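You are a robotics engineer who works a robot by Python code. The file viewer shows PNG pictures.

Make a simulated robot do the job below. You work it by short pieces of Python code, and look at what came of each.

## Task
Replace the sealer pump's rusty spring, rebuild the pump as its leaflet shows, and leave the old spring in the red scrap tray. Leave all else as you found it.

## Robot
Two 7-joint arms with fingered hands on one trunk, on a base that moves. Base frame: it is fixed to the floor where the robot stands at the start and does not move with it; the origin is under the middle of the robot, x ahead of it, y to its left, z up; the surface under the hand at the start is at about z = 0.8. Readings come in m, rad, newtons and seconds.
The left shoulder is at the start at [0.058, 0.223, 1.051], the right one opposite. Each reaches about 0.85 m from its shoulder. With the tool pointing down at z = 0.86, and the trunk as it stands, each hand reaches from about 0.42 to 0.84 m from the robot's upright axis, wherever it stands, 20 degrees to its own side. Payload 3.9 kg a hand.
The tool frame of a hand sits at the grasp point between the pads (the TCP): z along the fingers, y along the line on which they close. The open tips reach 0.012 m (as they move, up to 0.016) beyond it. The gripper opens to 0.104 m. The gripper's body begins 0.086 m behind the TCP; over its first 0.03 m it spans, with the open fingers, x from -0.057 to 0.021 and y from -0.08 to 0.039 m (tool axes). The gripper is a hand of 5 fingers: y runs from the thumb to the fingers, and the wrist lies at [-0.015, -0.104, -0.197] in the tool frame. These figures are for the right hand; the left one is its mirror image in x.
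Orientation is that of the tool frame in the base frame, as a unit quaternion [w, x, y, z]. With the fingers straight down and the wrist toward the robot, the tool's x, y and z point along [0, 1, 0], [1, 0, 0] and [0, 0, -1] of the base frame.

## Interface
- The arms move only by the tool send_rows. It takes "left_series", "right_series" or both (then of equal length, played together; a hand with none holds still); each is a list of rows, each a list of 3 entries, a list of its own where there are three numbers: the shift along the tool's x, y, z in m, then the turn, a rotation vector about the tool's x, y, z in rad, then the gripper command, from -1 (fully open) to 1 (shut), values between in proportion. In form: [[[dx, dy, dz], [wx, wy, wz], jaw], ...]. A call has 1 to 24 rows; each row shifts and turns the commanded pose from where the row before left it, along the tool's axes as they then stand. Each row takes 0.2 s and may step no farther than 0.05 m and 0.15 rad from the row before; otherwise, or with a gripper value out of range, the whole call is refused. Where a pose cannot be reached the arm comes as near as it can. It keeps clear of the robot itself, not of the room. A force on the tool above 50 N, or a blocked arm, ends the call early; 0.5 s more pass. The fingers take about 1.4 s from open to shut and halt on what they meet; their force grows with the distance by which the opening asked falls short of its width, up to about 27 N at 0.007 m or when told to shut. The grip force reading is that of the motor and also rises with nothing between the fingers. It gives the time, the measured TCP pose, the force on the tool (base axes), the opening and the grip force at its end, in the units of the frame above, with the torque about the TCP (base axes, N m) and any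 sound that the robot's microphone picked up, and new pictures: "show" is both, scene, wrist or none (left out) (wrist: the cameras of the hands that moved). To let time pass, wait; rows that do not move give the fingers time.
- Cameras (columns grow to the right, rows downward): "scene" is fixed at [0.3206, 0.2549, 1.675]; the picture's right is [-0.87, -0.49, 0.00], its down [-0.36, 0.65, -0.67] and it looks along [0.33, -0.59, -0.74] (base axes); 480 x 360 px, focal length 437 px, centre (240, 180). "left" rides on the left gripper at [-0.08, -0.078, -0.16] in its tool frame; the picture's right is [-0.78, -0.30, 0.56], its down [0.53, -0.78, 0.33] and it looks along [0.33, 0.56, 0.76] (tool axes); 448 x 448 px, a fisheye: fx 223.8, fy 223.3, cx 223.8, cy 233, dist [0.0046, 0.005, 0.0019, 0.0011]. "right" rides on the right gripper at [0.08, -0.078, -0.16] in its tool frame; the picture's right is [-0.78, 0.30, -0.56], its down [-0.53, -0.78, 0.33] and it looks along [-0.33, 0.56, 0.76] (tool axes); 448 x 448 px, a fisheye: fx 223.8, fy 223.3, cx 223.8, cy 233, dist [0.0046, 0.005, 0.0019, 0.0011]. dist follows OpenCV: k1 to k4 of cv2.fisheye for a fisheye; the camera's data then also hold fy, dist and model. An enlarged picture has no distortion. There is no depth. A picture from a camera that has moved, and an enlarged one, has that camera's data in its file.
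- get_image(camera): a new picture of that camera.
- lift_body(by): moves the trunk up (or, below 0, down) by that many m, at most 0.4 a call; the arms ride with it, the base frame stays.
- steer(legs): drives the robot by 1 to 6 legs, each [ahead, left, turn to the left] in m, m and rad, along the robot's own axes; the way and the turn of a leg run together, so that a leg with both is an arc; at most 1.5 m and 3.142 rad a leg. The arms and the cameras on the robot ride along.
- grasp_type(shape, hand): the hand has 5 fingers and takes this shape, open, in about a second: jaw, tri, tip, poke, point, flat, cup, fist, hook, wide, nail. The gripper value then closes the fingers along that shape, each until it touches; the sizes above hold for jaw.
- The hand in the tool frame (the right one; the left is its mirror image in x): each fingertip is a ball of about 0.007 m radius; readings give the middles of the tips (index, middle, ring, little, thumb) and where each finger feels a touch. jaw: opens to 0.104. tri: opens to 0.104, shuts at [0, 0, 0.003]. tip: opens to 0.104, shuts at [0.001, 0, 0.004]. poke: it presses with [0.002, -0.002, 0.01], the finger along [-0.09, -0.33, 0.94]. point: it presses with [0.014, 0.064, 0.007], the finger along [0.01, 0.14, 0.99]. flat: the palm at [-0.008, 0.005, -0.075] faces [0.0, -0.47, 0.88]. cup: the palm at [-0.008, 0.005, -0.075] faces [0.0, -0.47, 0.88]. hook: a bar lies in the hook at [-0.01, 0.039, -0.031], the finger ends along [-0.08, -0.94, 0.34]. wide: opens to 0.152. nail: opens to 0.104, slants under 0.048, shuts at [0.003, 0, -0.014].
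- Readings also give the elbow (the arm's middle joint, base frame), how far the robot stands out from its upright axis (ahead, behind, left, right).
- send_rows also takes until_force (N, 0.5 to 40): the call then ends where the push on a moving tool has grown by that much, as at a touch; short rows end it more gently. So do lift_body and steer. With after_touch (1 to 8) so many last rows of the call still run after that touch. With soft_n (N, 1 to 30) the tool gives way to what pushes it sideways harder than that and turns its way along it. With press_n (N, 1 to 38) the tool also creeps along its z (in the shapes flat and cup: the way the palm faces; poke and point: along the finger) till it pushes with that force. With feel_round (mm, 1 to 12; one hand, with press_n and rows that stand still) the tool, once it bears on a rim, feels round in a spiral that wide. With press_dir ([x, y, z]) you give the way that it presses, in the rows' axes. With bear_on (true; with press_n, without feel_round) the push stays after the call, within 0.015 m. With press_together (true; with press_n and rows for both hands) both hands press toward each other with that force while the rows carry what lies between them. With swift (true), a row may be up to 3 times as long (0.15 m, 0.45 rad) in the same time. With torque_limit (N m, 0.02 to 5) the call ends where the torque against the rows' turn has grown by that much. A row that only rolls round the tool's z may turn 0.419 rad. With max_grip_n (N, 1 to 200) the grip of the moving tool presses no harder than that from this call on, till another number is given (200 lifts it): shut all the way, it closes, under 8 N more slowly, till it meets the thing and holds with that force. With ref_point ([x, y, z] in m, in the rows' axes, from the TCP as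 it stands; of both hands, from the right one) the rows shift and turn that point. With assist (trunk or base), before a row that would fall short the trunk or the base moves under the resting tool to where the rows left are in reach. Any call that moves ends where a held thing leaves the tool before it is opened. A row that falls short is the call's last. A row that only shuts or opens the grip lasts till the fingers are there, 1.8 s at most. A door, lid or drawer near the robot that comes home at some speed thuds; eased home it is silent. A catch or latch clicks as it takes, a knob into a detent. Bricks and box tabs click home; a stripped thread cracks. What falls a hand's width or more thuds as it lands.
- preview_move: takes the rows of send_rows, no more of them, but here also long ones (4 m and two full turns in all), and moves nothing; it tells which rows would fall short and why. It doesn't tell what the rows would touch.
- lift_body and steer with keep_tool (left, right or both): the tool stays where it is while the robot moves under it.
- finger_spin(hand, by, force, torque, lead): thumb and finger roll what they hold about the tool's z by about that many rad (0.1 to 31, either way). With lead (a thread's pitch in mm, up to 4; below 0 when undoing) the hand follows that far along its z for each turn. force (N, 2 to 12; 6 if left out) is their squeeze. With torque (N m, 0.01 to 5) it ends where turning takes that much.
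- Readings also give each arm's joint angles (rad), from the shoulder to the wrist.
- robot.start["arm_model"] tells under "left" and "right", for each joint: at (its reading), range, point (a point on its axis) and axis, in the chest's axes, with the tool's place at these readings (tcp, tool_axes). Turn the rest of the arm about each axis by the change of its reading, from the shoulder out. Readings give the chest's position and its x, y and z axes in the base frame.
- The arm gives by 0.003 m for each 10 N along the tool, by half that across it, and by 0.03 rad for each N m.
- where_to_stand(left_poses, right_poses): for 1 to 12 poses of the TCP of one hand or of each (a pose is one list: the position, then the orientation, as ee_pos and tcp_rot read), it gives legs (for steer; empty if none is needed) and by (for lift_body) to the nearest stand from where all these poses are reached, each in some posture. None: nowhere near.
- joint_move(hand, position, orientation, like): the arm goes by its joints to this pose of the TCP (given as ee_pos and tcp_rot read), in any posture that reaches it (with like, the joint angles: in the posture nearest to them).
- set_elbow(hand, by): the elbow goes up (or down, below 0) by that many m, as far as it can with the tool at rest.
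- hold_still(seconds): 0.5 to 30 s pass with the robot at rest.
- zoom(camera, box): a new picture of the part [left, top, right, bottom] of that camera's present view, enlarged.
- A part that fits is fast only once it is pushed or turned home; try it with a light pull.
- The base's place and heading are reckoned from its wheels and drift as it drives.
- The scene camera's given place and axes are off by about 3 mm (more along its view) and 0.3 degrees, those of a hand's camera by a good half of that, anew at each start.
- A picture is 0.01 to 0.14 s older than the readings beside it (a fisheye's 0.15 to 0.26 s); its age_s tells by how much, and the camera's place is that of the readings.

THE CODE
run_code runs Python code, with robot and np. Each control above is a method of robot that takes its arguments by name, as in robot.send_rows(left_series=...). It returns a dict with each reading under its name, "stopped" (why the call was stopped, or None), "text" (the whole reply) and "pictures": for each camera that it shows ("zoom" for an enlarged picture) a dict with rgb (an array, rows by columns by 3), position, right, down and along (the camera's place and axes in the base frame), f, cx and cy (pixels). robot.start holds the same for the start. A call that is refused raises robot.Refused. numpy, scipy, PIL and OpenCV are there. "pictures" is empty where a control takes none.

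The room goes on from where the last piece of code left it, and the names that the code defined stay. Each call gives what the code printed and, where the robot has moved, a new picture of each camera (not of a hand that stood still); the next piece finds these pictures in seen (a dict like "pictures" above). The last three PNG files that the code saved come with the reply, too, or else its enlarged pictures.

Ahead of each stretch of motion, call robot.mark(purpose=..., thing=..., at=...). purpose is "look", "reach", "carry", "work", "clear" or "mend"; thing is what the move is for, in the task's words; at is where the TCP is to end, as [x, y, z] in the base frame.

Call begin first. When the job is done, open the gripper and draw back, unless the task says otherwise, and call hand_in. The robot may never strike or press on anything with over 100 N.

Request:
begin()

```text
The code runs in /workdir/runs/start0.
clock: 0.0
left_ee_pos: [0.504, -0.023, 1.0717]
left_tcp_rot: [-0.001, 0.707, 0.708, -0.001]
left_wrist_force: [-0.1, -0.1, -0.1]
left_torque: [0.04, 0.03, 0.01]
left_gripper_width: 0.1036
left_grasp_force: 0.1
left_shape: jaw
left_fingertips: [[-0.0056, 0.0578, 0.0031], [0.0108, 0.0586, 0.0039], [0.028, 0.0606, -0.0007], [0.0426, 0.0567, -0.0186], [-0.0009, -0.058, 0.0018]]
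left_joint angles: [1.911, 0.154, -1.063, 1.618, 1.082, -1.974, 1.243]
left_elbow: [0.3787, 0.2583, 1.1169]
right_ee_pos: [0.3738, -0.4751, 1.0915]
right_tcp_rot: [0.0, 0.708, 0.706, -0.001]
right_wrist_force: [0.9, 0.7, -0.2]
right_torque: [-0.02, 0.04, -0.01]
right_gripper_width: 0.1033
right_grasp_force: 0.1
right_shape: jaw
right_fingertips: [[0.0063, 0.0575, 0.0031], [-0.0102, 0.0592, 0.0038], [-0.0281, 0.0591, -0.0001], [-0.0437, 0.0573, -0.0185], [-0.0003, -0.0585, 0.0017]]
right_joint angles: [0.492, 1.585, 0.515, 1.838, 1.635, -1.754, 0.279]
right_elbow: [0.0722, -0.5482, 1.0718]
trunk travel left (down, up): [-0.175, 0.216]
robot x, y, heading: [-0.0005, 0.0006, 0.0]
stands out: [0.58, 0.424, 0.322, 0.612]
chest position: [0.0196, -0.002, 1.0573]
chest axes: [[0.9858, 0.0004, -0.1678], [0.0, 1.0, 0.0023], [0.1678, -0.0022, 0.9858]]
at 0 s; pictures: scene, right, left
```

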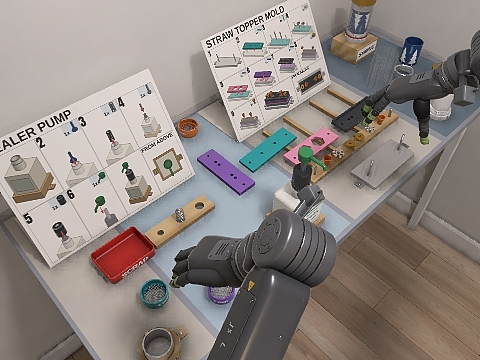

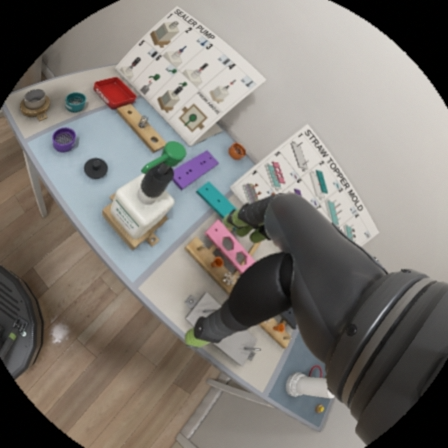

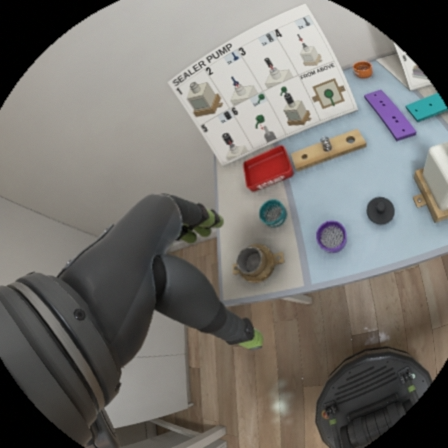

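```python
from PIL import Image
import cv2
def save(p,name,scale=1):
    im=Image.fromarray(np.asarray(p['rgb']).astype(np.uint8))
    if scale!=1: im=im.resize((int(im.width*scale),int(im.height*scale)),Image.LANCZOS)
    im.save(name); return name
z=robot.zoom(camera='scene',box=[0,60,200,270]); save(z['pictures']['zoom'],'a.png')
print({k:(v if k!='rgb' else np.asarray(v).shape) for k,v in z['pictures']['zoom'].items()})
z=robot.zoom(camera='left',box=[160,0,365,170]); save(z['pictures']['zoom'],'b.png')
z=robot.zoom(camera='right',box=[90,130,210,260]); save(z['pictures']['zoom'],'c.png')
print(robot.start.keys())
print(robot.start['arm_model'])
for k,p in robot.start['pictures'].items(): print(k,{kk:v for kk,v in p.items() if kk!='rgb'})
```

```text
{'position': array([0.3206, 0.2549, 1.675 ]), 'right': array([-0.8732, -0.4874,  0.    ]), 'down': array([-0.3607,  0.6462, -0.6725]), 'along': array([ 0.3278, -0.5872, -0.7401]), 'f': 749.4, 'cx': 411.4, 'cy': 205.7, 'age_s': 0.051, 'rgb': (360, 480, 3)}
dict_keys(['stopped', 'text', 'clock', 'left_ee_pos', 'left_tcp_rot', 'left_wrist_force', 'left_torque', 'left_gripper_width', 'left_grasp_force', 'left_shape', 'left_fingertips', 'left_joint angles', 'left_elbow', 'right_ee_pos', 'right_tcp_rot', 'right_wrist_force', 'right_torque', 'right_gripper_width', 'right_grasp_force', 'right_shape', 'right_fingertips', 'right_joint angles', 'right_elbow', 'trunk travel left (down, up)', 'robot x, y, heading', 'stands out', 'chest position', 'chest axes', 'pictures', 'arm_model'])
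{'left': {'at': [1.91079, 0.15359, -1.06325, 1.61809, 1.08193, -1.97379, 1.2418], 'range': [[-1.15192, 2.96706], [-0.40143, 2.56563], [-2.56563, 2.56563], [0.03491, 2.51327], [-2.86234, 2.86234], [-2.00713, 2.00713], [-3.00197, 3.00197]], 'point': [[0.0387, 0.1559, 0.0001], [0.0387, 0.2254, 0.0], [0.1302, 0.2405, 0.0324], [0.343, 0.2584, 0.1183], [0.3538, 0.1766, 0.1726], [0.3371, -0.0021, 0.2731], [0.3771, -0.0022, 0.2353]], 'axis': [[-0.0004, -1.0, 0.0022], [-0.3346, 0.0022, 0.9424], [-0.9313, -0.1534, -0.3303], [0.3623, -0.4822, -0.7976], [0.081, 0.8688, -0.4885], [-0.6495, -0.3258, -0.687], [-0.7272, 0.0024, 0.6864]], 'slides': [False, False, False, False, False, False, False], 'tcp': [0.4732, -0.0177, 0.0962], 'tool_axes': [[-0.0002, 1.0, -0.0037], [0.9858, 0.0009, 0.1677], [0.1677, -0.0036, -0.9858]]}, 'right': {'at': [0.49271, 1.58528, 0.51417, 1.83853, 1.63485, -1.75475, 0.27873], 'range': [[-1.15192, 2.96706], [-0.40143, 2.56563], [-2.56563, 2.56563], [0.03491, 2.51327], [-2.86234, 2.86234], [-2.00713, 2.00713], [-3.00197, 3.00197]], 'point': [[0.0385, -0.1512, 0.0008], [0.0385, -0.2207, 0.0009], [0.0378, -0.3189, 0.0024], [0.0468, -0.5481, 0.0227], [0.0995, -0.5409, 0.1061], [0.2057, -0.4847, 0.273], [0.2456, -0.4849, 0.2352]], 'axis': [[-0.0004, -1.0, 0.0022], [-0.8805, -0.0007, -0.4741], [-0.0072, -0.9999, 0.0149], [-0.8458, 0.014, 0.5333], [0.5164, 0.273, 0.8117], [0.1881, -0.9608, 0.2036], [0.7269, -0.0032, -0.6867]], 'slides': [False, False, False, False, False, False, False], 'tcp': [0.3416, -0.4705, 0.0959], 'tool_axes': [[0.0009, 1.0, -0.0037], [0.9859, -0.0003, 0.1672], [0.1672, -0.0038, -0.9859]]}}
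scene {'position': array([0.3206, 0.2549, 1.675 ]), 'right': array([-0.8732, -0.4874,  0.    ]), 'down': array([-0.3607,  0.6462, -0.6725]), 'along': array([ 0.3278, -0.5872, -0.7401]), 'f': 437.2, 'cx': 240.0, 'cy': 180.0, 'age_s': 0.051}
right {'position': array([ 0.2955, -0.395 ,  1.251 ]), 'right': array([ 0.2972, -0.7764,  0.5558]), 'down': array([-0.7775, -0.5348, -0.3311]), 'along': array([ 0.5543, -0.3336, -0.7624]), 'f': 223.8, 'cx': 223.8, 'cy': 233.0, 'fy': 223.3, 'dist': array([0.0046, 0.005 , 0.0019, 0.0011]), 'model': 'fisheye', 'age_s': 0.208}
left {'position': array([ 0.4271, -0.103 ,  1.2313]), 'right': array([-0.2978, -0.7753, -0.557 ]), 'down': array([-0.7778,  0.5353, -0.3292]), 'along': array([ 0.5535,  0.3352, -0.7625]), 'f': 223.8, 'cx': 223.8, 'cy': 233.0, 'fy': 223.3, 'dist': array([0.0046, 0.005 , 0.0019, 0.0011]), 'model': 'fisheye', 'age_s': 0.213}
at 0 s; pictures: a.png, b.png, c.png
```

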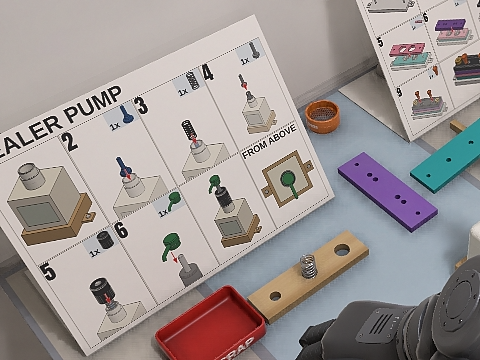

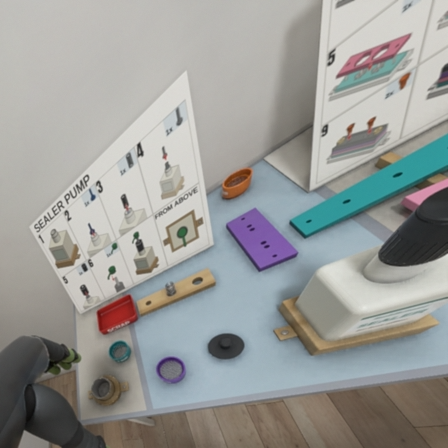

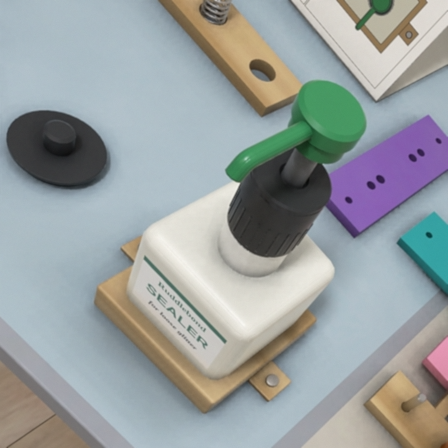

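```python
def zm(cam,box,name,scale=2):
    z=robot.zoom(camera=cam,box=box); p=z['pictures']['zoom']; save(p,name,scale); return p
p1=zm('scene',[0,130,100,205],'a.png')
p2=zm('scene',[75,75,175,160],'b.png')
p3=zm('scene',[15,180,115,270],'c.png')
```

```text
at 0 s; pictures: a.png, b.png, c.png
```

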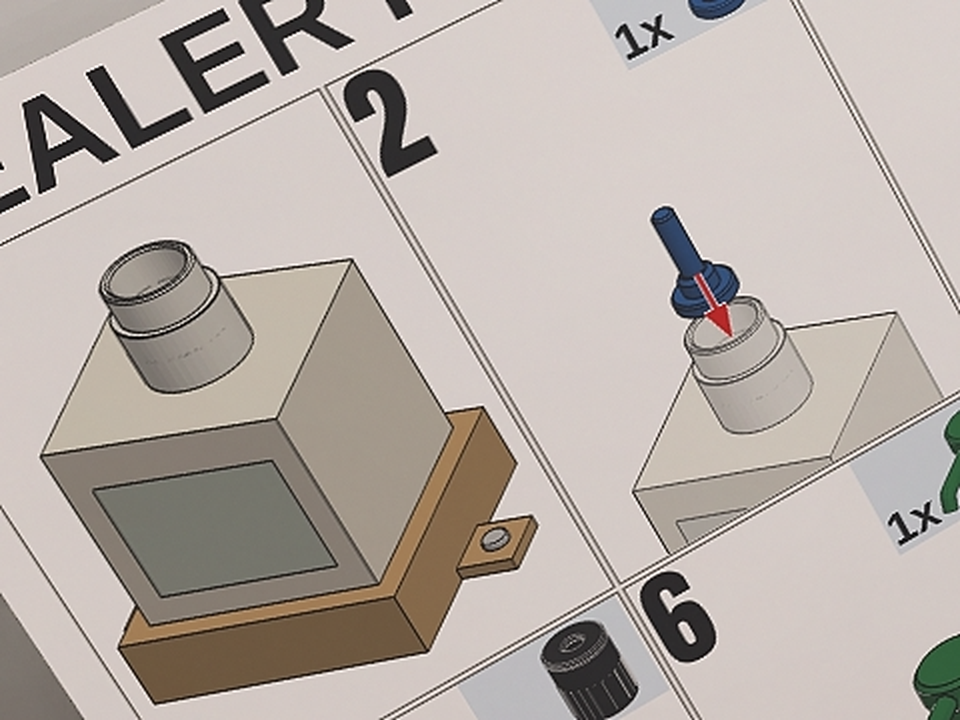

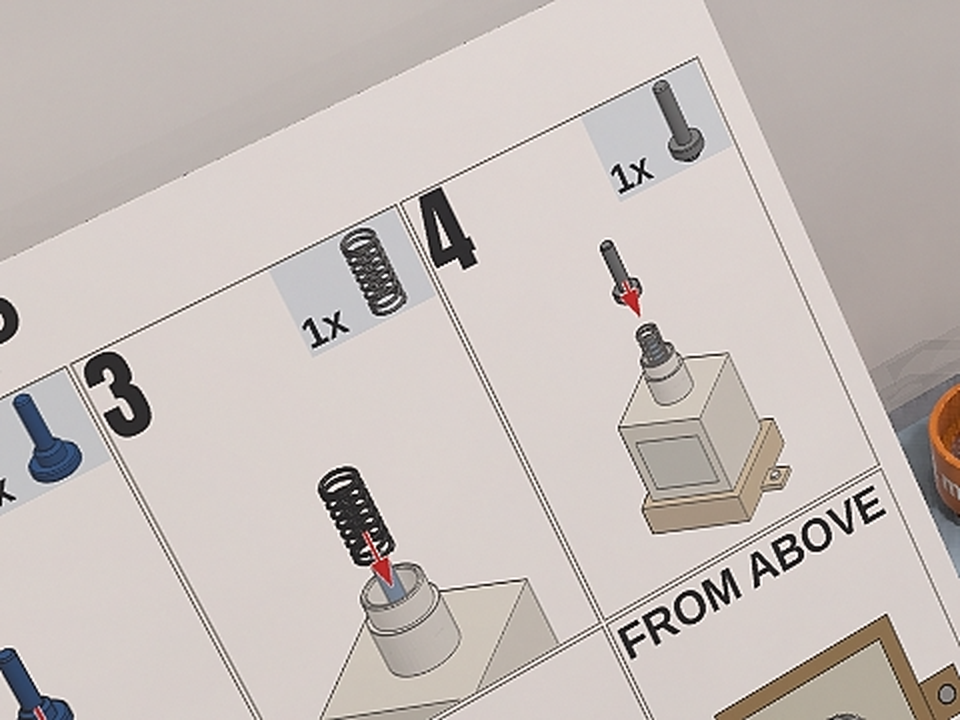

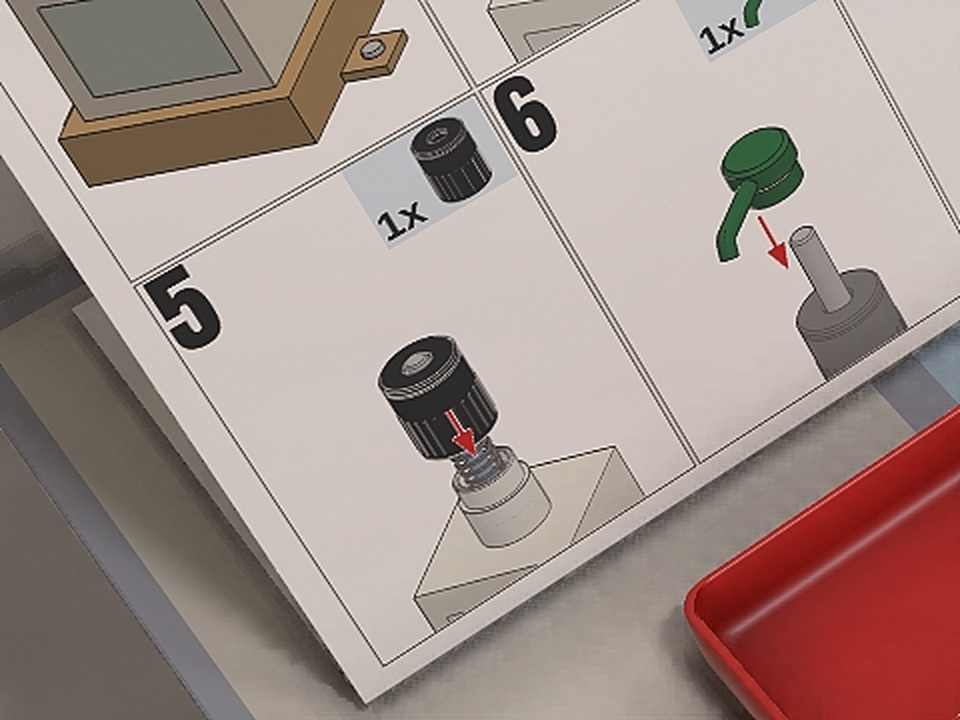

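```python
p4=zm('scene',[105,135,200,210],'a.png')
p5=zm('scene',[85,185,225,290],'b.png')
p6=zm('scene',[250,135,360,235],'c.png')
```

```text
at 0 s; pictures: a.png, b.png, c.png
```

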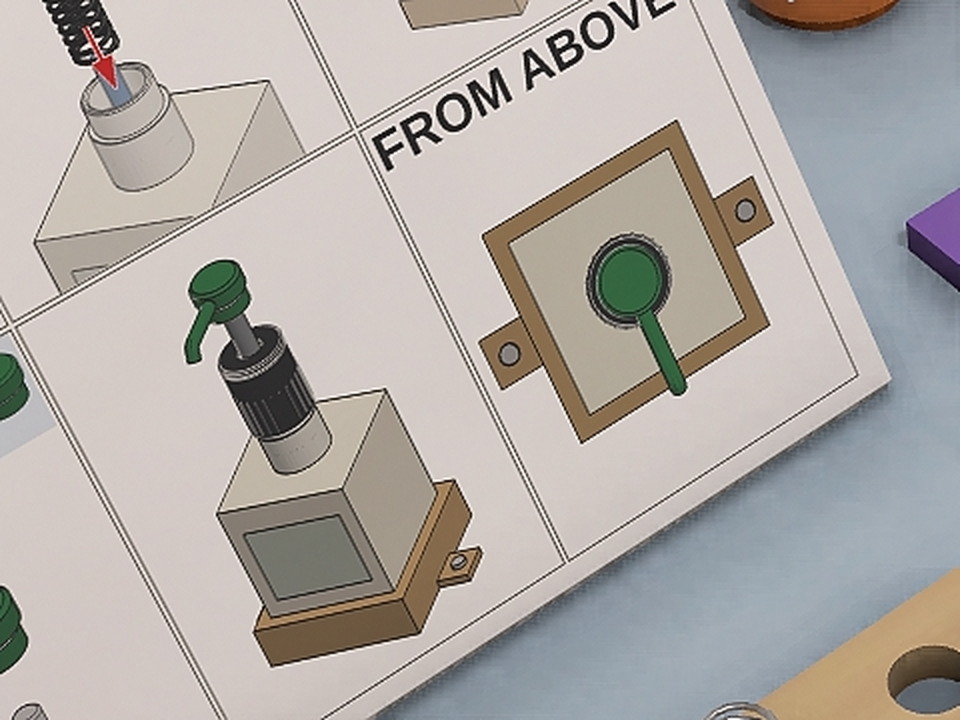

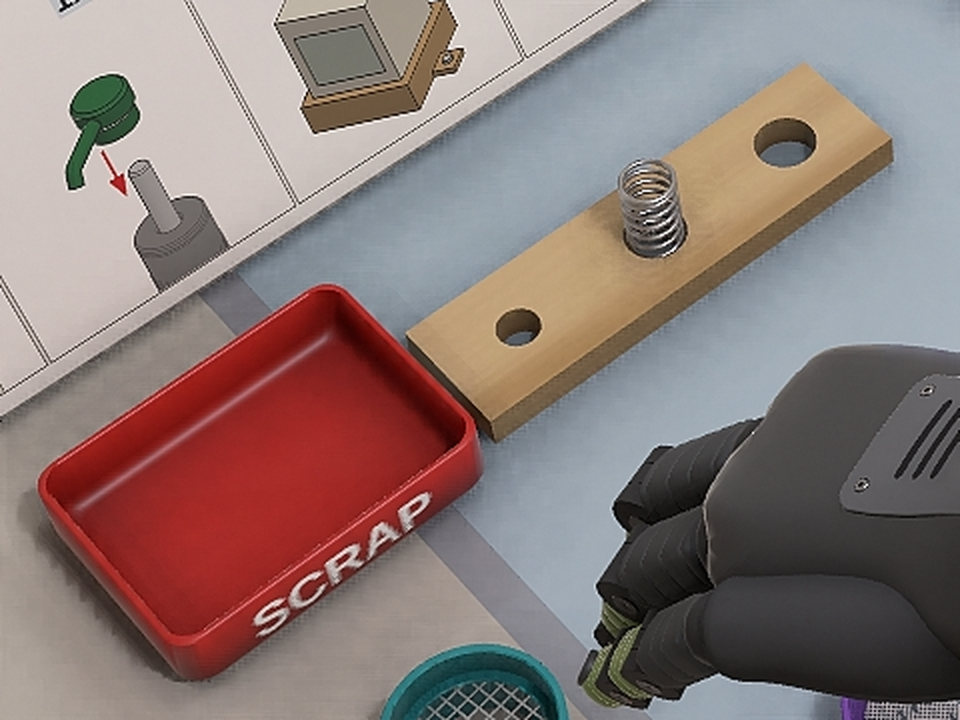

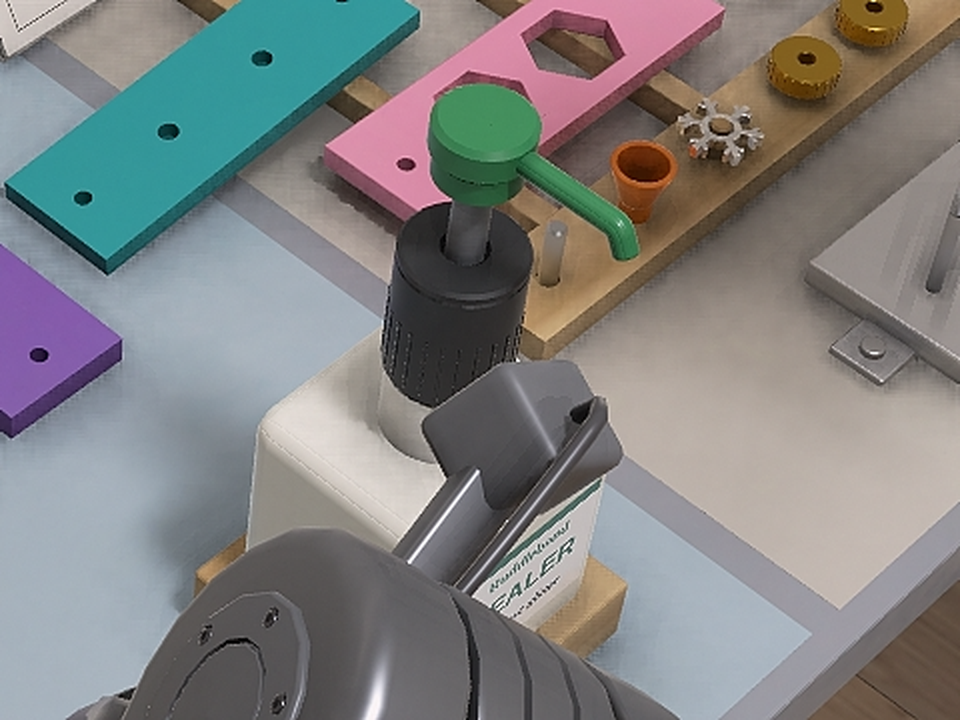

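```python
def ray(p,u,v):
    if p.get('model')=='fisheye':
        K=np.array([[p['f'],0,p['cx']],[0,p.get('fy',p['f']),p['cy']],[0,0,1]])
        x=(u-p['cx'])/p['f']; y=(v-p['cy'])/p.get('fy',p['f'])
        td=np.hypot(x,y); th=td; k=p['dist']
        for i in range(20):
            th=td/(1+k[0]*th**2+k[1]*th**4+k[2]*th**6+k[3]*th**8)
        d=np.array([np.sin(th)*x/td,np.sin(th)*y/td,np.cos(th)]) if td>1e-9 else np.array([0,0,1.])
    else:
        d=np.array([(u-p['cx'])/p['f'],(v-p['cy'])/p.get('fy',p['f']),1.0])
    w=d[0]*np.array(p['right'])+d[1]*np.array(p['down'])+d[2]*np.array(p['along'])
    return np.array(p['position']),w/np.linalg.norm(w)
def proj(p,X):
    d=np.array(X)-np.array(p['position']); x,y,z=d@p['right'],d@p['down'],d@p['along']
    if p.get('model')=='fisheye':
        r=np.hypot(x,y); th=np.arctan2(r,z); k=p['dist']; td=th*(1+k[0]*th**2+k[1]*th**4+k[2]*th**6+k[3]*th**8)
        return np.array([p['cx']+p['f']*td*x/r,p['cy']+p['fy']*td*y/r])
    return np.array([p['cx']+p['f']*x/z,p['cy']+p.get('fy',p['f'])*y/z])
def atz(p,u,v,z):
    o,d=ray(p,u,v); return o+d*(z-o[2])/d[2]
def tri(*obs):
    A=np.zeros((3,3));b=np.zeros(3);rs=[]
    for p,u,v in obs:
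        o,d=ray(p,u,v); M=np.eye(3)-np.outer(d,d); A+=M;b+=M@o; rs.append((o,d))
    X=np.linalg.solve(A,b)
    return X,[float(np.linalg.norm(np.cross(X-o,d))) for o,d in rs]
np.set_printoptions(precision=4,suppress=True)
r1=zm('right',[125,135,200,210],'a.png')
r2=zm('right',[85,70,175,160],'b.png')
l1=zm('left',[280,115,380,185],'c.png')
for p in (r1,r2,l1): print({k:v for k,v in p.items() if k!='rgb'})
```

```text
{'position': array([ 0.2955, -0.395 ,  1.251 ]), 'right': array([ 0.2972, -0.7764,  0.5558]), 'down': array([-0.7775, -0.5348, -0.3311]), 'along': array([ 0.5543, -0.3336, -0.7624]), 'f': 1118.2, 'cx': 567.4, 'cy': 563.8, 'age_s': 0.208}
{'position': array([ 0.2955, -0.395 ,  1.251 ]), 'right': array([ 0.2972, -0.7764,  0.5558]), 'down': array([-0.7775, -0.5348, -0.3311]), 'along': array([ 0.5543, -0.3336, -0.7624]), 'f': 624.7, 'cx': 577.4, 'cy': 663.1, 'age_s': 0.208}
{'position': array([ 0.4271, -0.103 ,  1.2313]), 'right': array([-0.2978, -0.7753, -0.557 ]), 'down': array([-0.7778,  0.5353, -0.3292]), 'along': array([ 0.5535,  0.3352, -0.7625]), 'f': 656.3, 'cx': -171.2, 'cy': 531.4, 'age_s': 0.213}
at 0 s; pictures: a.png, b.png, c.png
```

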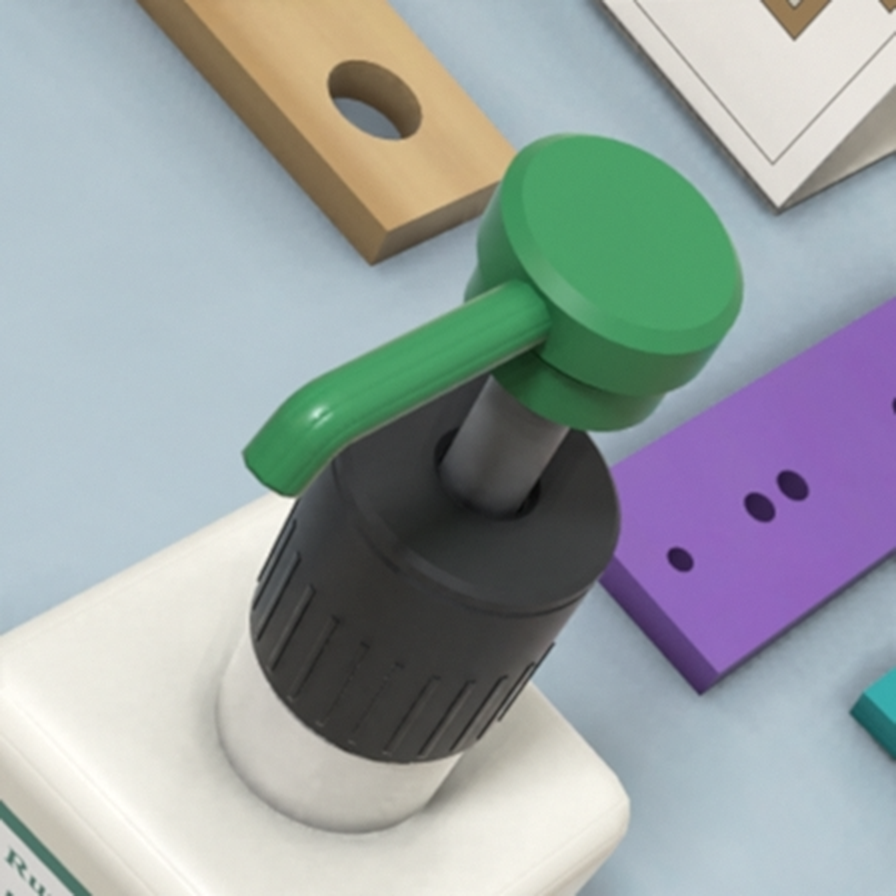

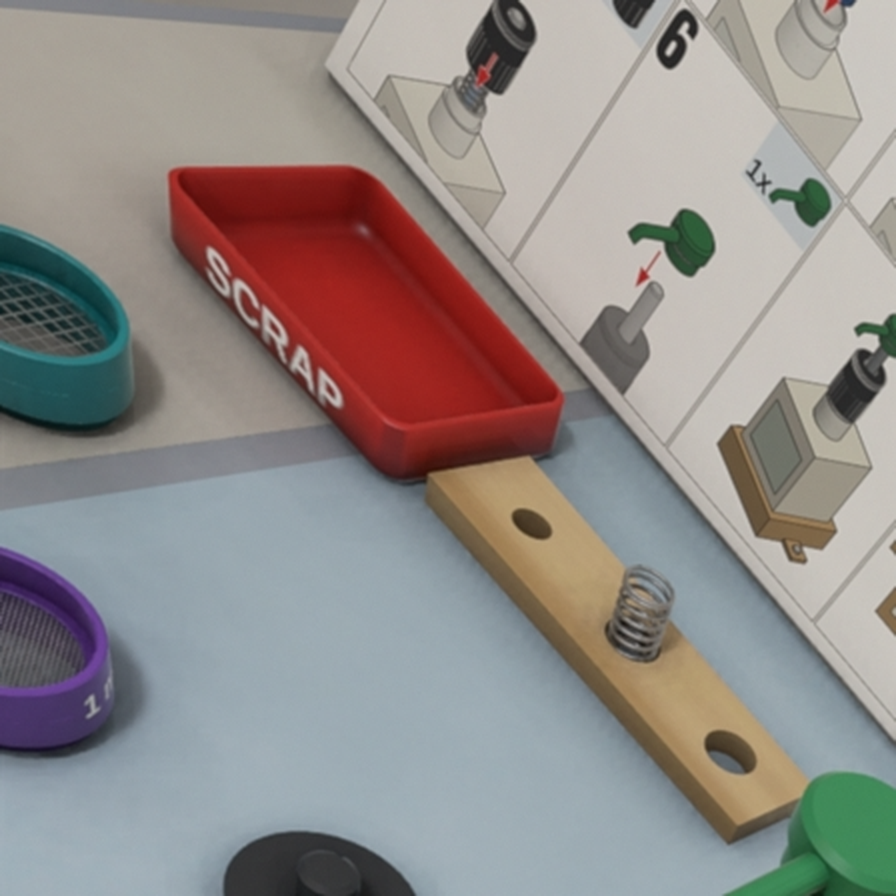

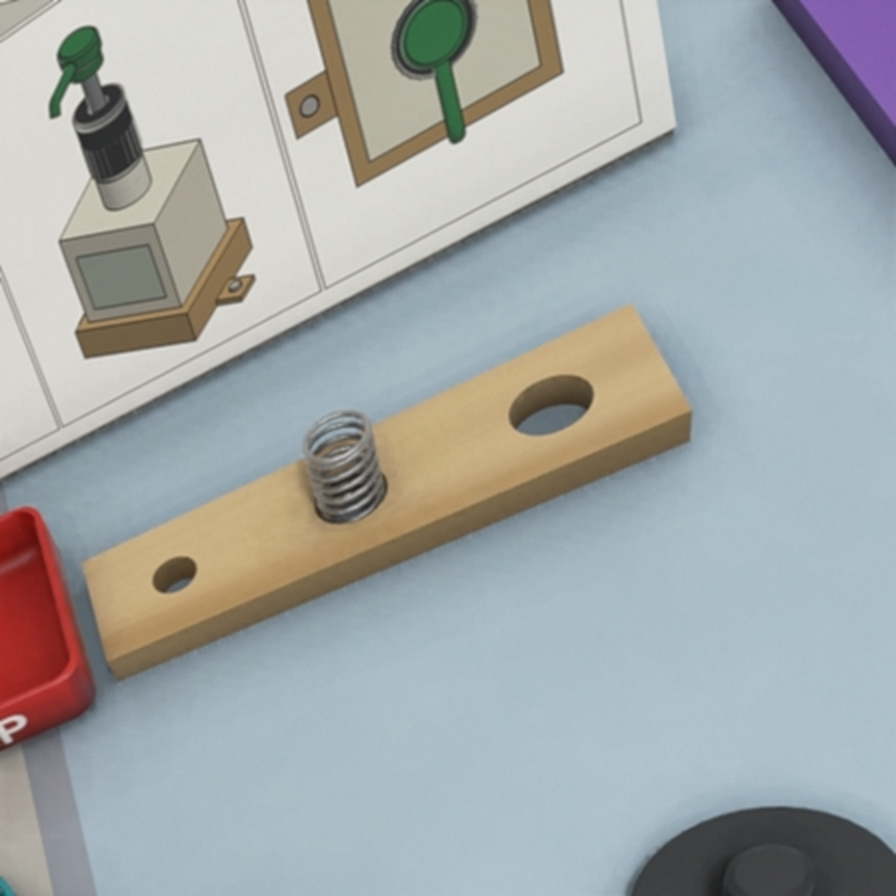

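```python
def T2(*obs): return tri(*[(p,u/2,v/2) for p,u,v in obs])
print('headtop',T2((p6,486,120),(r1,620,235)))
print('collartop',T2((p6,466,247),(r1,487,478)))
print('spout',T2((p6,626,256),(r1,268,477)))
print('springtop',T2((p5,647,180),(r2,648,584),(l1,339,438)))
print('springhole',T2((p5,655,234),(r2,634,640),(l1,351,497)))
print('big',T2((p5,785,142),(r2,731,752),(l1,551,405),(r1,374,99)))
print('small',T2((p5,519,327),(r2,531,523),(l1,174,574)))
print('corner bot',T2((p5,892,160),(r2,729,842),(l1,690,440),(r1,372,264)))
print('corner top',T2((p5,892,139),(r2,735,822),(l1,691,410),(r1,386,232)))
print('corner top2',T2((p5,492,420),(r2,428,475),(l1,111,660)))
print('corner top3',T2((p5,807,63),(l1,632,305)))
for nm,(u,v) in dict(a=(45,480),b=(325,284),c=(478,425),d=(185,645)).items(): print(nm,atz(p5,u/2,v/2,0.825))
l2=zm('left',[395,110,448,230],'a.png')
r3=zm('right',[95,165,185,255],'b.png')
l3=zm('left',[225,140,400,290],'c.png')
```

```text
headtop (array([ 0.5178, -0.3799,  1.0427]), [0.0026900636765310143, 0.0026900636765310065])
collartop (array([ 0.5182, -0.3811,  0.989 ]), [0.002407627534128302, 0.0024076275341282805])
spout (array([ 0.4663, -0.3645,  1.0278]), [0.001966532746084724, 0.001966532746084722])
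springtop (array([ 0.7623, -0.2421,  0.843 ]), [0.004595364074836868, 0.003907397057266248, 0.0014443832954711517])
springhole (array([ 0.7636, -0.2425,  0.8115]), [0.0037537702649126426, 0.0033493659398241005, 0.0009433316908166403])
big (array([ 0.7441, -0.2993,  0.8126]), [0.004974521862831762, 0.0026926416290274182, 0.0011254031436213395, 0.0030671440098980593])
small (array([ 0.7813, -0.1848,  0.8124]), [0.004101521683818338, 0.0042107577777176315, 0.0006861591871834487])
corner bot (array([ 0.7114, -0.3203,  0.7998]), [0.00457826636988611, 0.002263815580568377, 0.0010206542297346956, 0.0027752170011387444])
corner top (array([ 0.7106, -0.3198,  0.8133]), [0.0044285088817993526, 0.002720567534654301, 0.0013400755202035578, 0.003026700288432363])
corner top2 (array([ 0.7664, -0.1495,  0.8116]), [0.004380631867749242, 0.004415874866470476, 0.001184173446574316])
corner top3 (array([ 0.7644, -0.3409,  0.8073]), [0.0015300279196538808, 0.0015300279196539153])
a [ 0.8794 -0.054   0.825 ]
b [ 0.849  -0.1627  0.825 ]
c [ 0.7671 -0.1414  0.825 ]
d [ 0.7985 -0.029   0.825 ]
at 0 s; pictures: a.png, b.png, c.png
```

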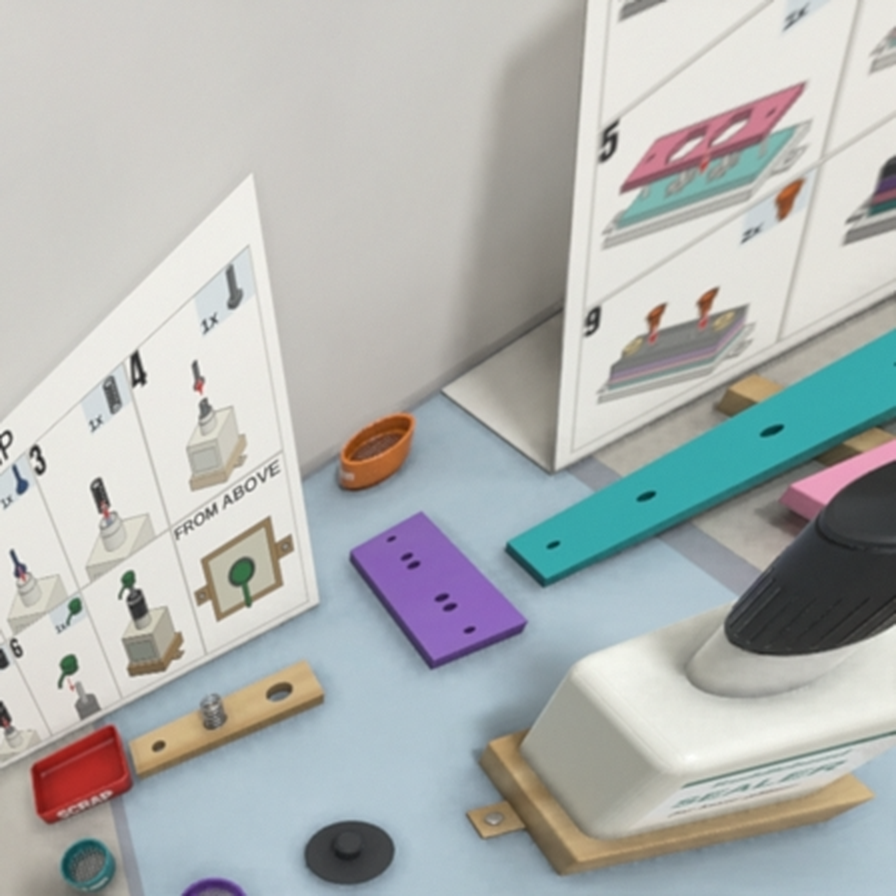

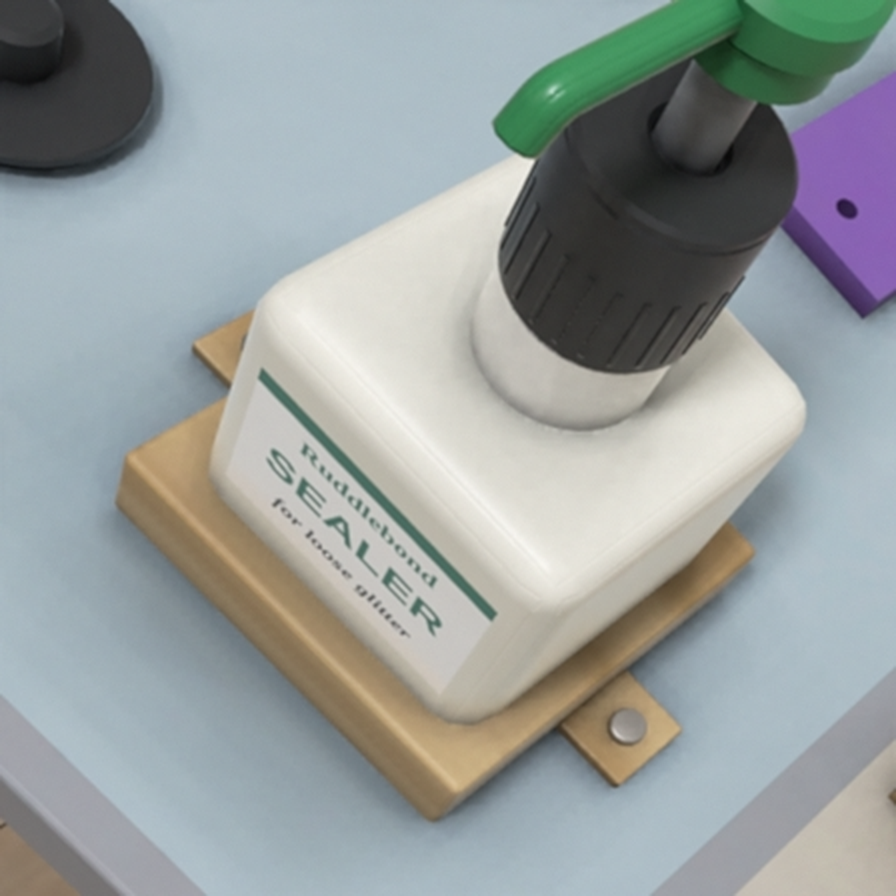

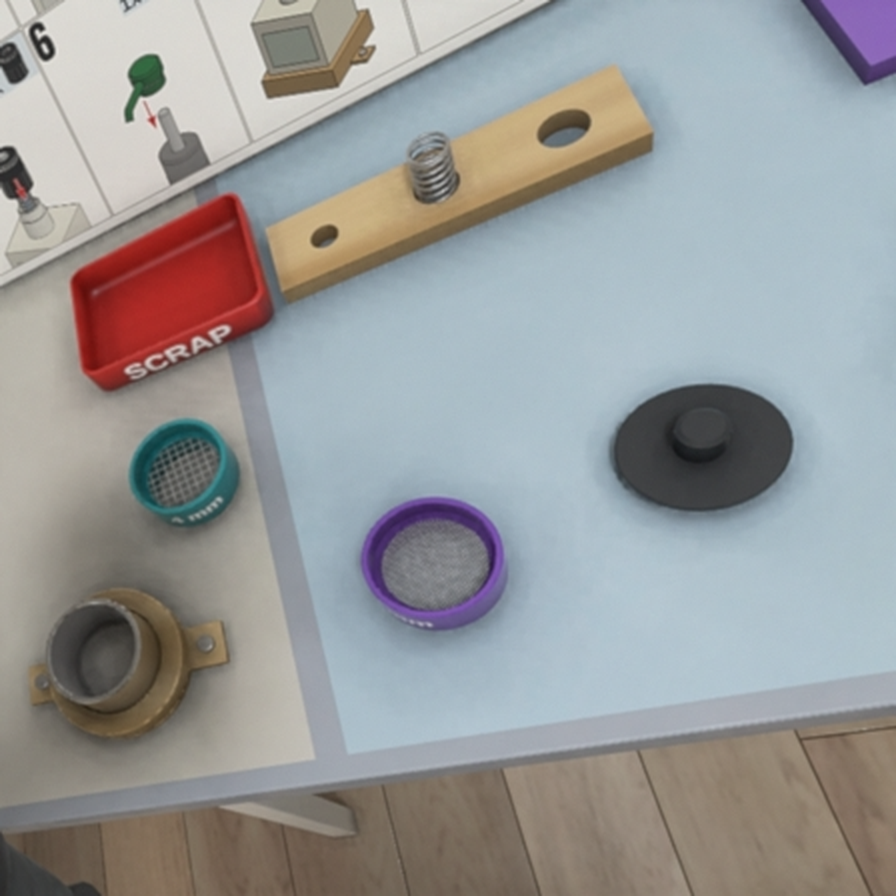

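```python
def projN(p,X):
    d=np.asarray(X)-np.array(p['position']); x,y,z=d@p['right'],d@p['down'],d@p['along']
    if p.get('model')=='fisheye':
        r=np.hypot(x,y)+1e-12; th=np.arctan2(r,z); k=p['dist']; td=th*(1+k[0]*th**2+k[1]*th**4+k[2]*th**6+k[3]*th**8)
        return np.stack([p['cx']+p['f']*td*x/r,p['cy']+p['fy']*td*y/r],-1)
    return np.stack([p['cx']+p['f']*x/z,p['cy']+p.get('fy',p['f'])*y/z],-1)
def topview(p,z,xr,yr,res,name,grid=0.05):
    xs=np.arange(xr[1],xr[0],-res); ys=np.arange(yr[1],yr[0],-res)
    Y,X=np.meshgrid(ys,xs); P=np.stack([X,Y,np.full_like(X,z)],-1)
    uv=projN(p,P).astype(np.float32)
    im=cv2.remap(np.asarray(p['rgb']).astype(np.uint8),uv[...,0]-0.5,uv[...,1]-0.5,cv2.INTER_CUBIC)
    for x in np.arange(np.ceil(xr[0]/grid)*grid,xr[1],grid):
        r=int(round((xr[1]-x)/res)); ov=im.copy(); cv2.line(ov,(0,r),(im.shape[1],r),(255,255,0),1); im=cv2.addWeighted(ov,.35,im,.65,0); cv2.putText(im,'%.3f'%x,(2,r-2),0,0.4,(255,255,0),1)
    for y in np.arange(np.ceil(yr[0]/grid)*grid,yr[1],grid):
        c=int(round((yr[1]-y)/res)); ov=im.copy(); cv2.line(ov,(c,0),(c,im.shape[0]),(255,255,0),1); im=cv2.addWeighted(ov,.35,im,.65,0); cv2.putText(im,'%.3f'%y,(c+2,12),0,0.4,(255,255,0),1)
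    Image.fromarray(im).save(name)
S0=robot.start['pictures']
topview(S0['left'],0.8,(0.3,1.05),(-0.6,0.25),0.001,'a.png')
topview(S0['right'],0.8,(0.2,1.0),(-0.9,0.15),0.001,'b.png')
def width(p,u1,v1,u2,v2,X):
    dep=(np.array(X)-p['position'])@p['along']; d=np.linalg.norm(np.array(X)-p['position'])
    a=ray(p,u1/2,v1/2)[1]; b=ray(p,u2/2,v2/2)[1]
    return 2*d*np.sin(np.arccos(a@b)/2)
print('head',width(p6,428,128,543,132,[0.5178,-0.3799,1.04]))
print('hub',width(p6,432,175,522,180,[0.5178,-0.3799,1.02]))
print('stem',width(p6,447,230,491,233,[0.5178,-0.3799,1.0]))
print('collar',width(p6,397,248,534,258,[0.5178,-0.3799,.985]))
print('big',width(p5,753,142,817,142,[0.7441,-0.2993,0.8126]))
print('small',width(p5,495,327,543,327,[0.7813,-0.1848,0.8124]))
print('mid',width(p5,623,234,688,234,[0.7636,-0.2425,0.8115]))
print('spring',width(p5,618,182,677,178,[0.7623,-0.2421,0.843]))
print('collar bottom front',ray(p6,455/2,407/2))
print('floor base',[atz(S0['left'],u,v,0.25) for u,v in [(317,420),(330,375),(380,349),(425,365)]])
```

```text
head 0.03281068314957078
hub 0.026135741448169363
stem 0.012998741765829238
collar 0.04095614330296597
big 0.023436857493860454
small 0.016508931573972988
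mid 0.023127044581359803
spring 0.020549547627594502
collar bottom front (array([0.3206, 0.2549, 1.675 ]), array([ 0.1934, -0.6323, -0.7502]))
floor base [array([0.0636, 0.2364, 0.25  ]), array([0.2443, 0.113 , 0.25  ]), array([ 0.2525, -0.1151,  0.25  ]), array([ 0.0934, -0.2541,  0.25  ])]
at 0 s; pictures: a.png, b.png
```

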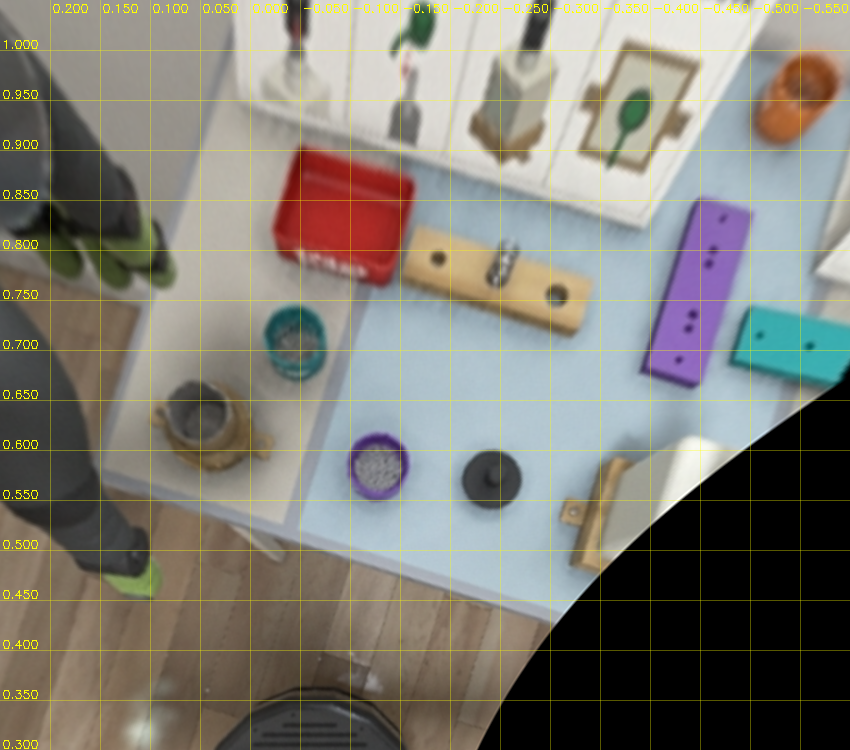

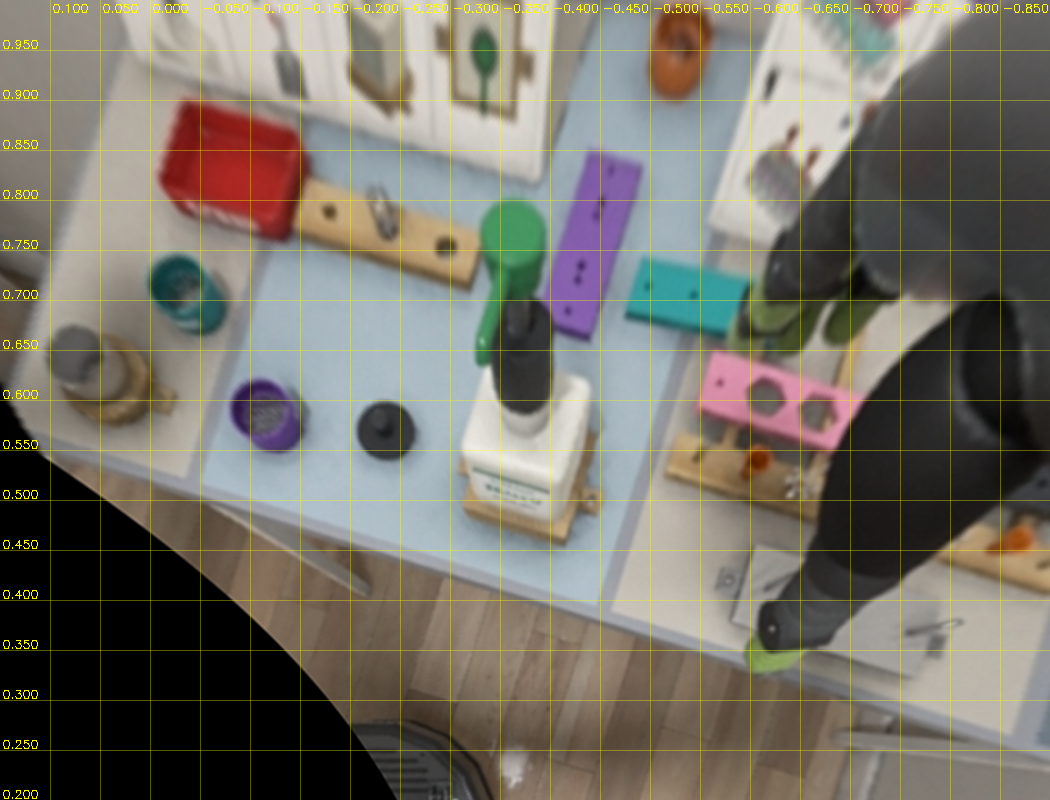

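```python
from scipy.spatial.transform import Rotation as Ro
R0=np.array([[0,1,0],[1,0,0],[0,0,-1.]])
def Rz(a): return Ro.from_euler('z',a,degrees=True).as_matrix()
def Ryaw(a,tilt=0): return Rz(a)@Ro.from_euler('y',-tilt,degrees=True).as_matrix()@R0
def q2R(q): return Ro.from_quat([q[1],q[2],q[3],q[0]]).as_matrix()
def R2q(R): x=Ro.from_matrix(R).as_quat(); return [float(x[3]),float(x[0]),float(x[1]),float(x[2])]
st=robot.start
def rows_between(p,R,p2,R2,jaw,n=None,step=0.04,ang=0.13,jaw0=None):
    p=np.array(p,float);p2=np.array(p2,float)
    rv=Ro.from_matrix(R.T@R2).as_rotvec()
    if n is None: n=int(max(1,np.ceil(np.linalg.norm(p2-p)/step),np.ceil(np.linalg.norm(rv)/ang)))
    rows=[];Rc=R
    for i in range(n):
        j=jaw if jaw0 is None else jaw0+(jaw-jaw0)*(i+1)/n
        rows.append([(Rc.T@((p2-p)/n)).tolist(),(rv/n).tolist(),float(j)]); Rc=Rc@Ro.from_rotvec(rv/n).as_matrix()
    return rows
p0=np.array(st['right_ee_pos']);Rr=q2R(st['right_tcp_rot'])
def prev(wps):
    p,R=p0,Rr;rows=[]
    for p2,R2 in wps:
        rows+=rows_between(p,R,p2,R2,-1,n=3);p,R=np.array(p2),R2
    return robot.preview_move(right_series=rows)
for nm,w in dict(head=[([.518,-.381,1.10],Ryaw(60)),([.518,-.381,1.03],Ryaw(60))],
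   park=[([.44,-.53,1.05],Ryaw(60)),([.44,-.53,.815],Ryaw(60))],
   spring=[([.7636,-.2425,.95],Ryaw(0)),([.7636,-.2425,.833],Ryaw(0))],
   small=[([.7813,-.185,.95],Ryaw(0)),([.7813,-.185,.85],Ryaw(0))],
   tray=[([.81,-.11,.95],Ryaw(10)),([.81,-.11,.84],Ryaw(10))]).items():
    print(nm,prev(w)['text'])
P=lambda p,y:list(map(float,p))+R2q(Ryaw(y))
print(robot.where_to_stand(right_poses=[P([.518,-.381,1.10],60),P([.518,-.381,1.08],20),P([.44,-.53,.815],60),P([.7636,-.2425,.833],10),P([.7813,-.185,.85],10),P([.82,-.10,.84],10)])['text'])
ps=zm('scene',[300,110,440,225],'a.png')
topview(ps,0.8,(0.3,0.7),(-0.75,-0.35),0.0005,'b.png')
```

```text
head every row is in reach
right fingertips at the last pose, as now bent (base frame): [[0.541, -0.326, 1.028], [0.556, -0.334, 1.027], [0.571, -0.343, 1.031], [0.583, -0.352, 1.05], [0.487, -0.431, 1.029]]
park every row is in reach
right fingertips at the last pose, as now bent (base frame): [[0.463, -0.475, 0.813], [0.478, -0.483, 0.812], [0.493, -0.491, 0.816], [0.505, -0.501, 0.835], [0.41, -0.58, 0.814]]
spring right hand would fall short: row 3, 4, 5, 6 (row 3: joint 1, 2 at its end (1 is at the shoulder); short by 0.049 m and 0.0 rad; another posture of the arm reaches the last pose; with assist the robot looks for a place from which the rows are in reach)
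right fingertips at the last pose, as now bent (base frame): [[0.82, -0.234, 0.831], [0.821, -0.251, 0.83], [0.821, -0.268, 0.834], [0.819, -0.283, 0.853], [0.703, -0.241, 0.832]]
small right hand would fall short: row 3, 4, 5, 6 (row 3: joint 1, 2 at its end (1 is at the shoulder); short by 0.094 m and 0.0 rad; another posture of the arm reaches the last pose; with assist the robot looks for a place from which the rows are in reach)
right fingertips at the last pose, as now bent (base frame): [[0.838, -0.177, 0.849], [0.839, -0.194, 0.848], [0.839, -0.211, 0.852], [0.837, -0.226, 0.871], [0.721, -0.183, 0.849]]
tray right hand would fall short: row 3, 4, 5, 6 (row 3: joint 1, 2 at its end (1 is at the shoulder); short by 0.16 m and 0.052 rad; the last pose is in reach with the trunk moved by -0.1 m; with assist the robot looks for a place from which the rows are in reach)
right fingertips at the last pose, as now bent (base frame): [[0.864, -0.092, 0.838], [0.868, -0.108, 0.837], [0.871, -0.125, 0.841], [0.872, -0.14, 0.86], [0.75, -0.118, 0.839]]
legs: [[0.15, 0.0, 0.0]]
by: -0.1
at 0 s; pictures: scene, a.png, b.png
```

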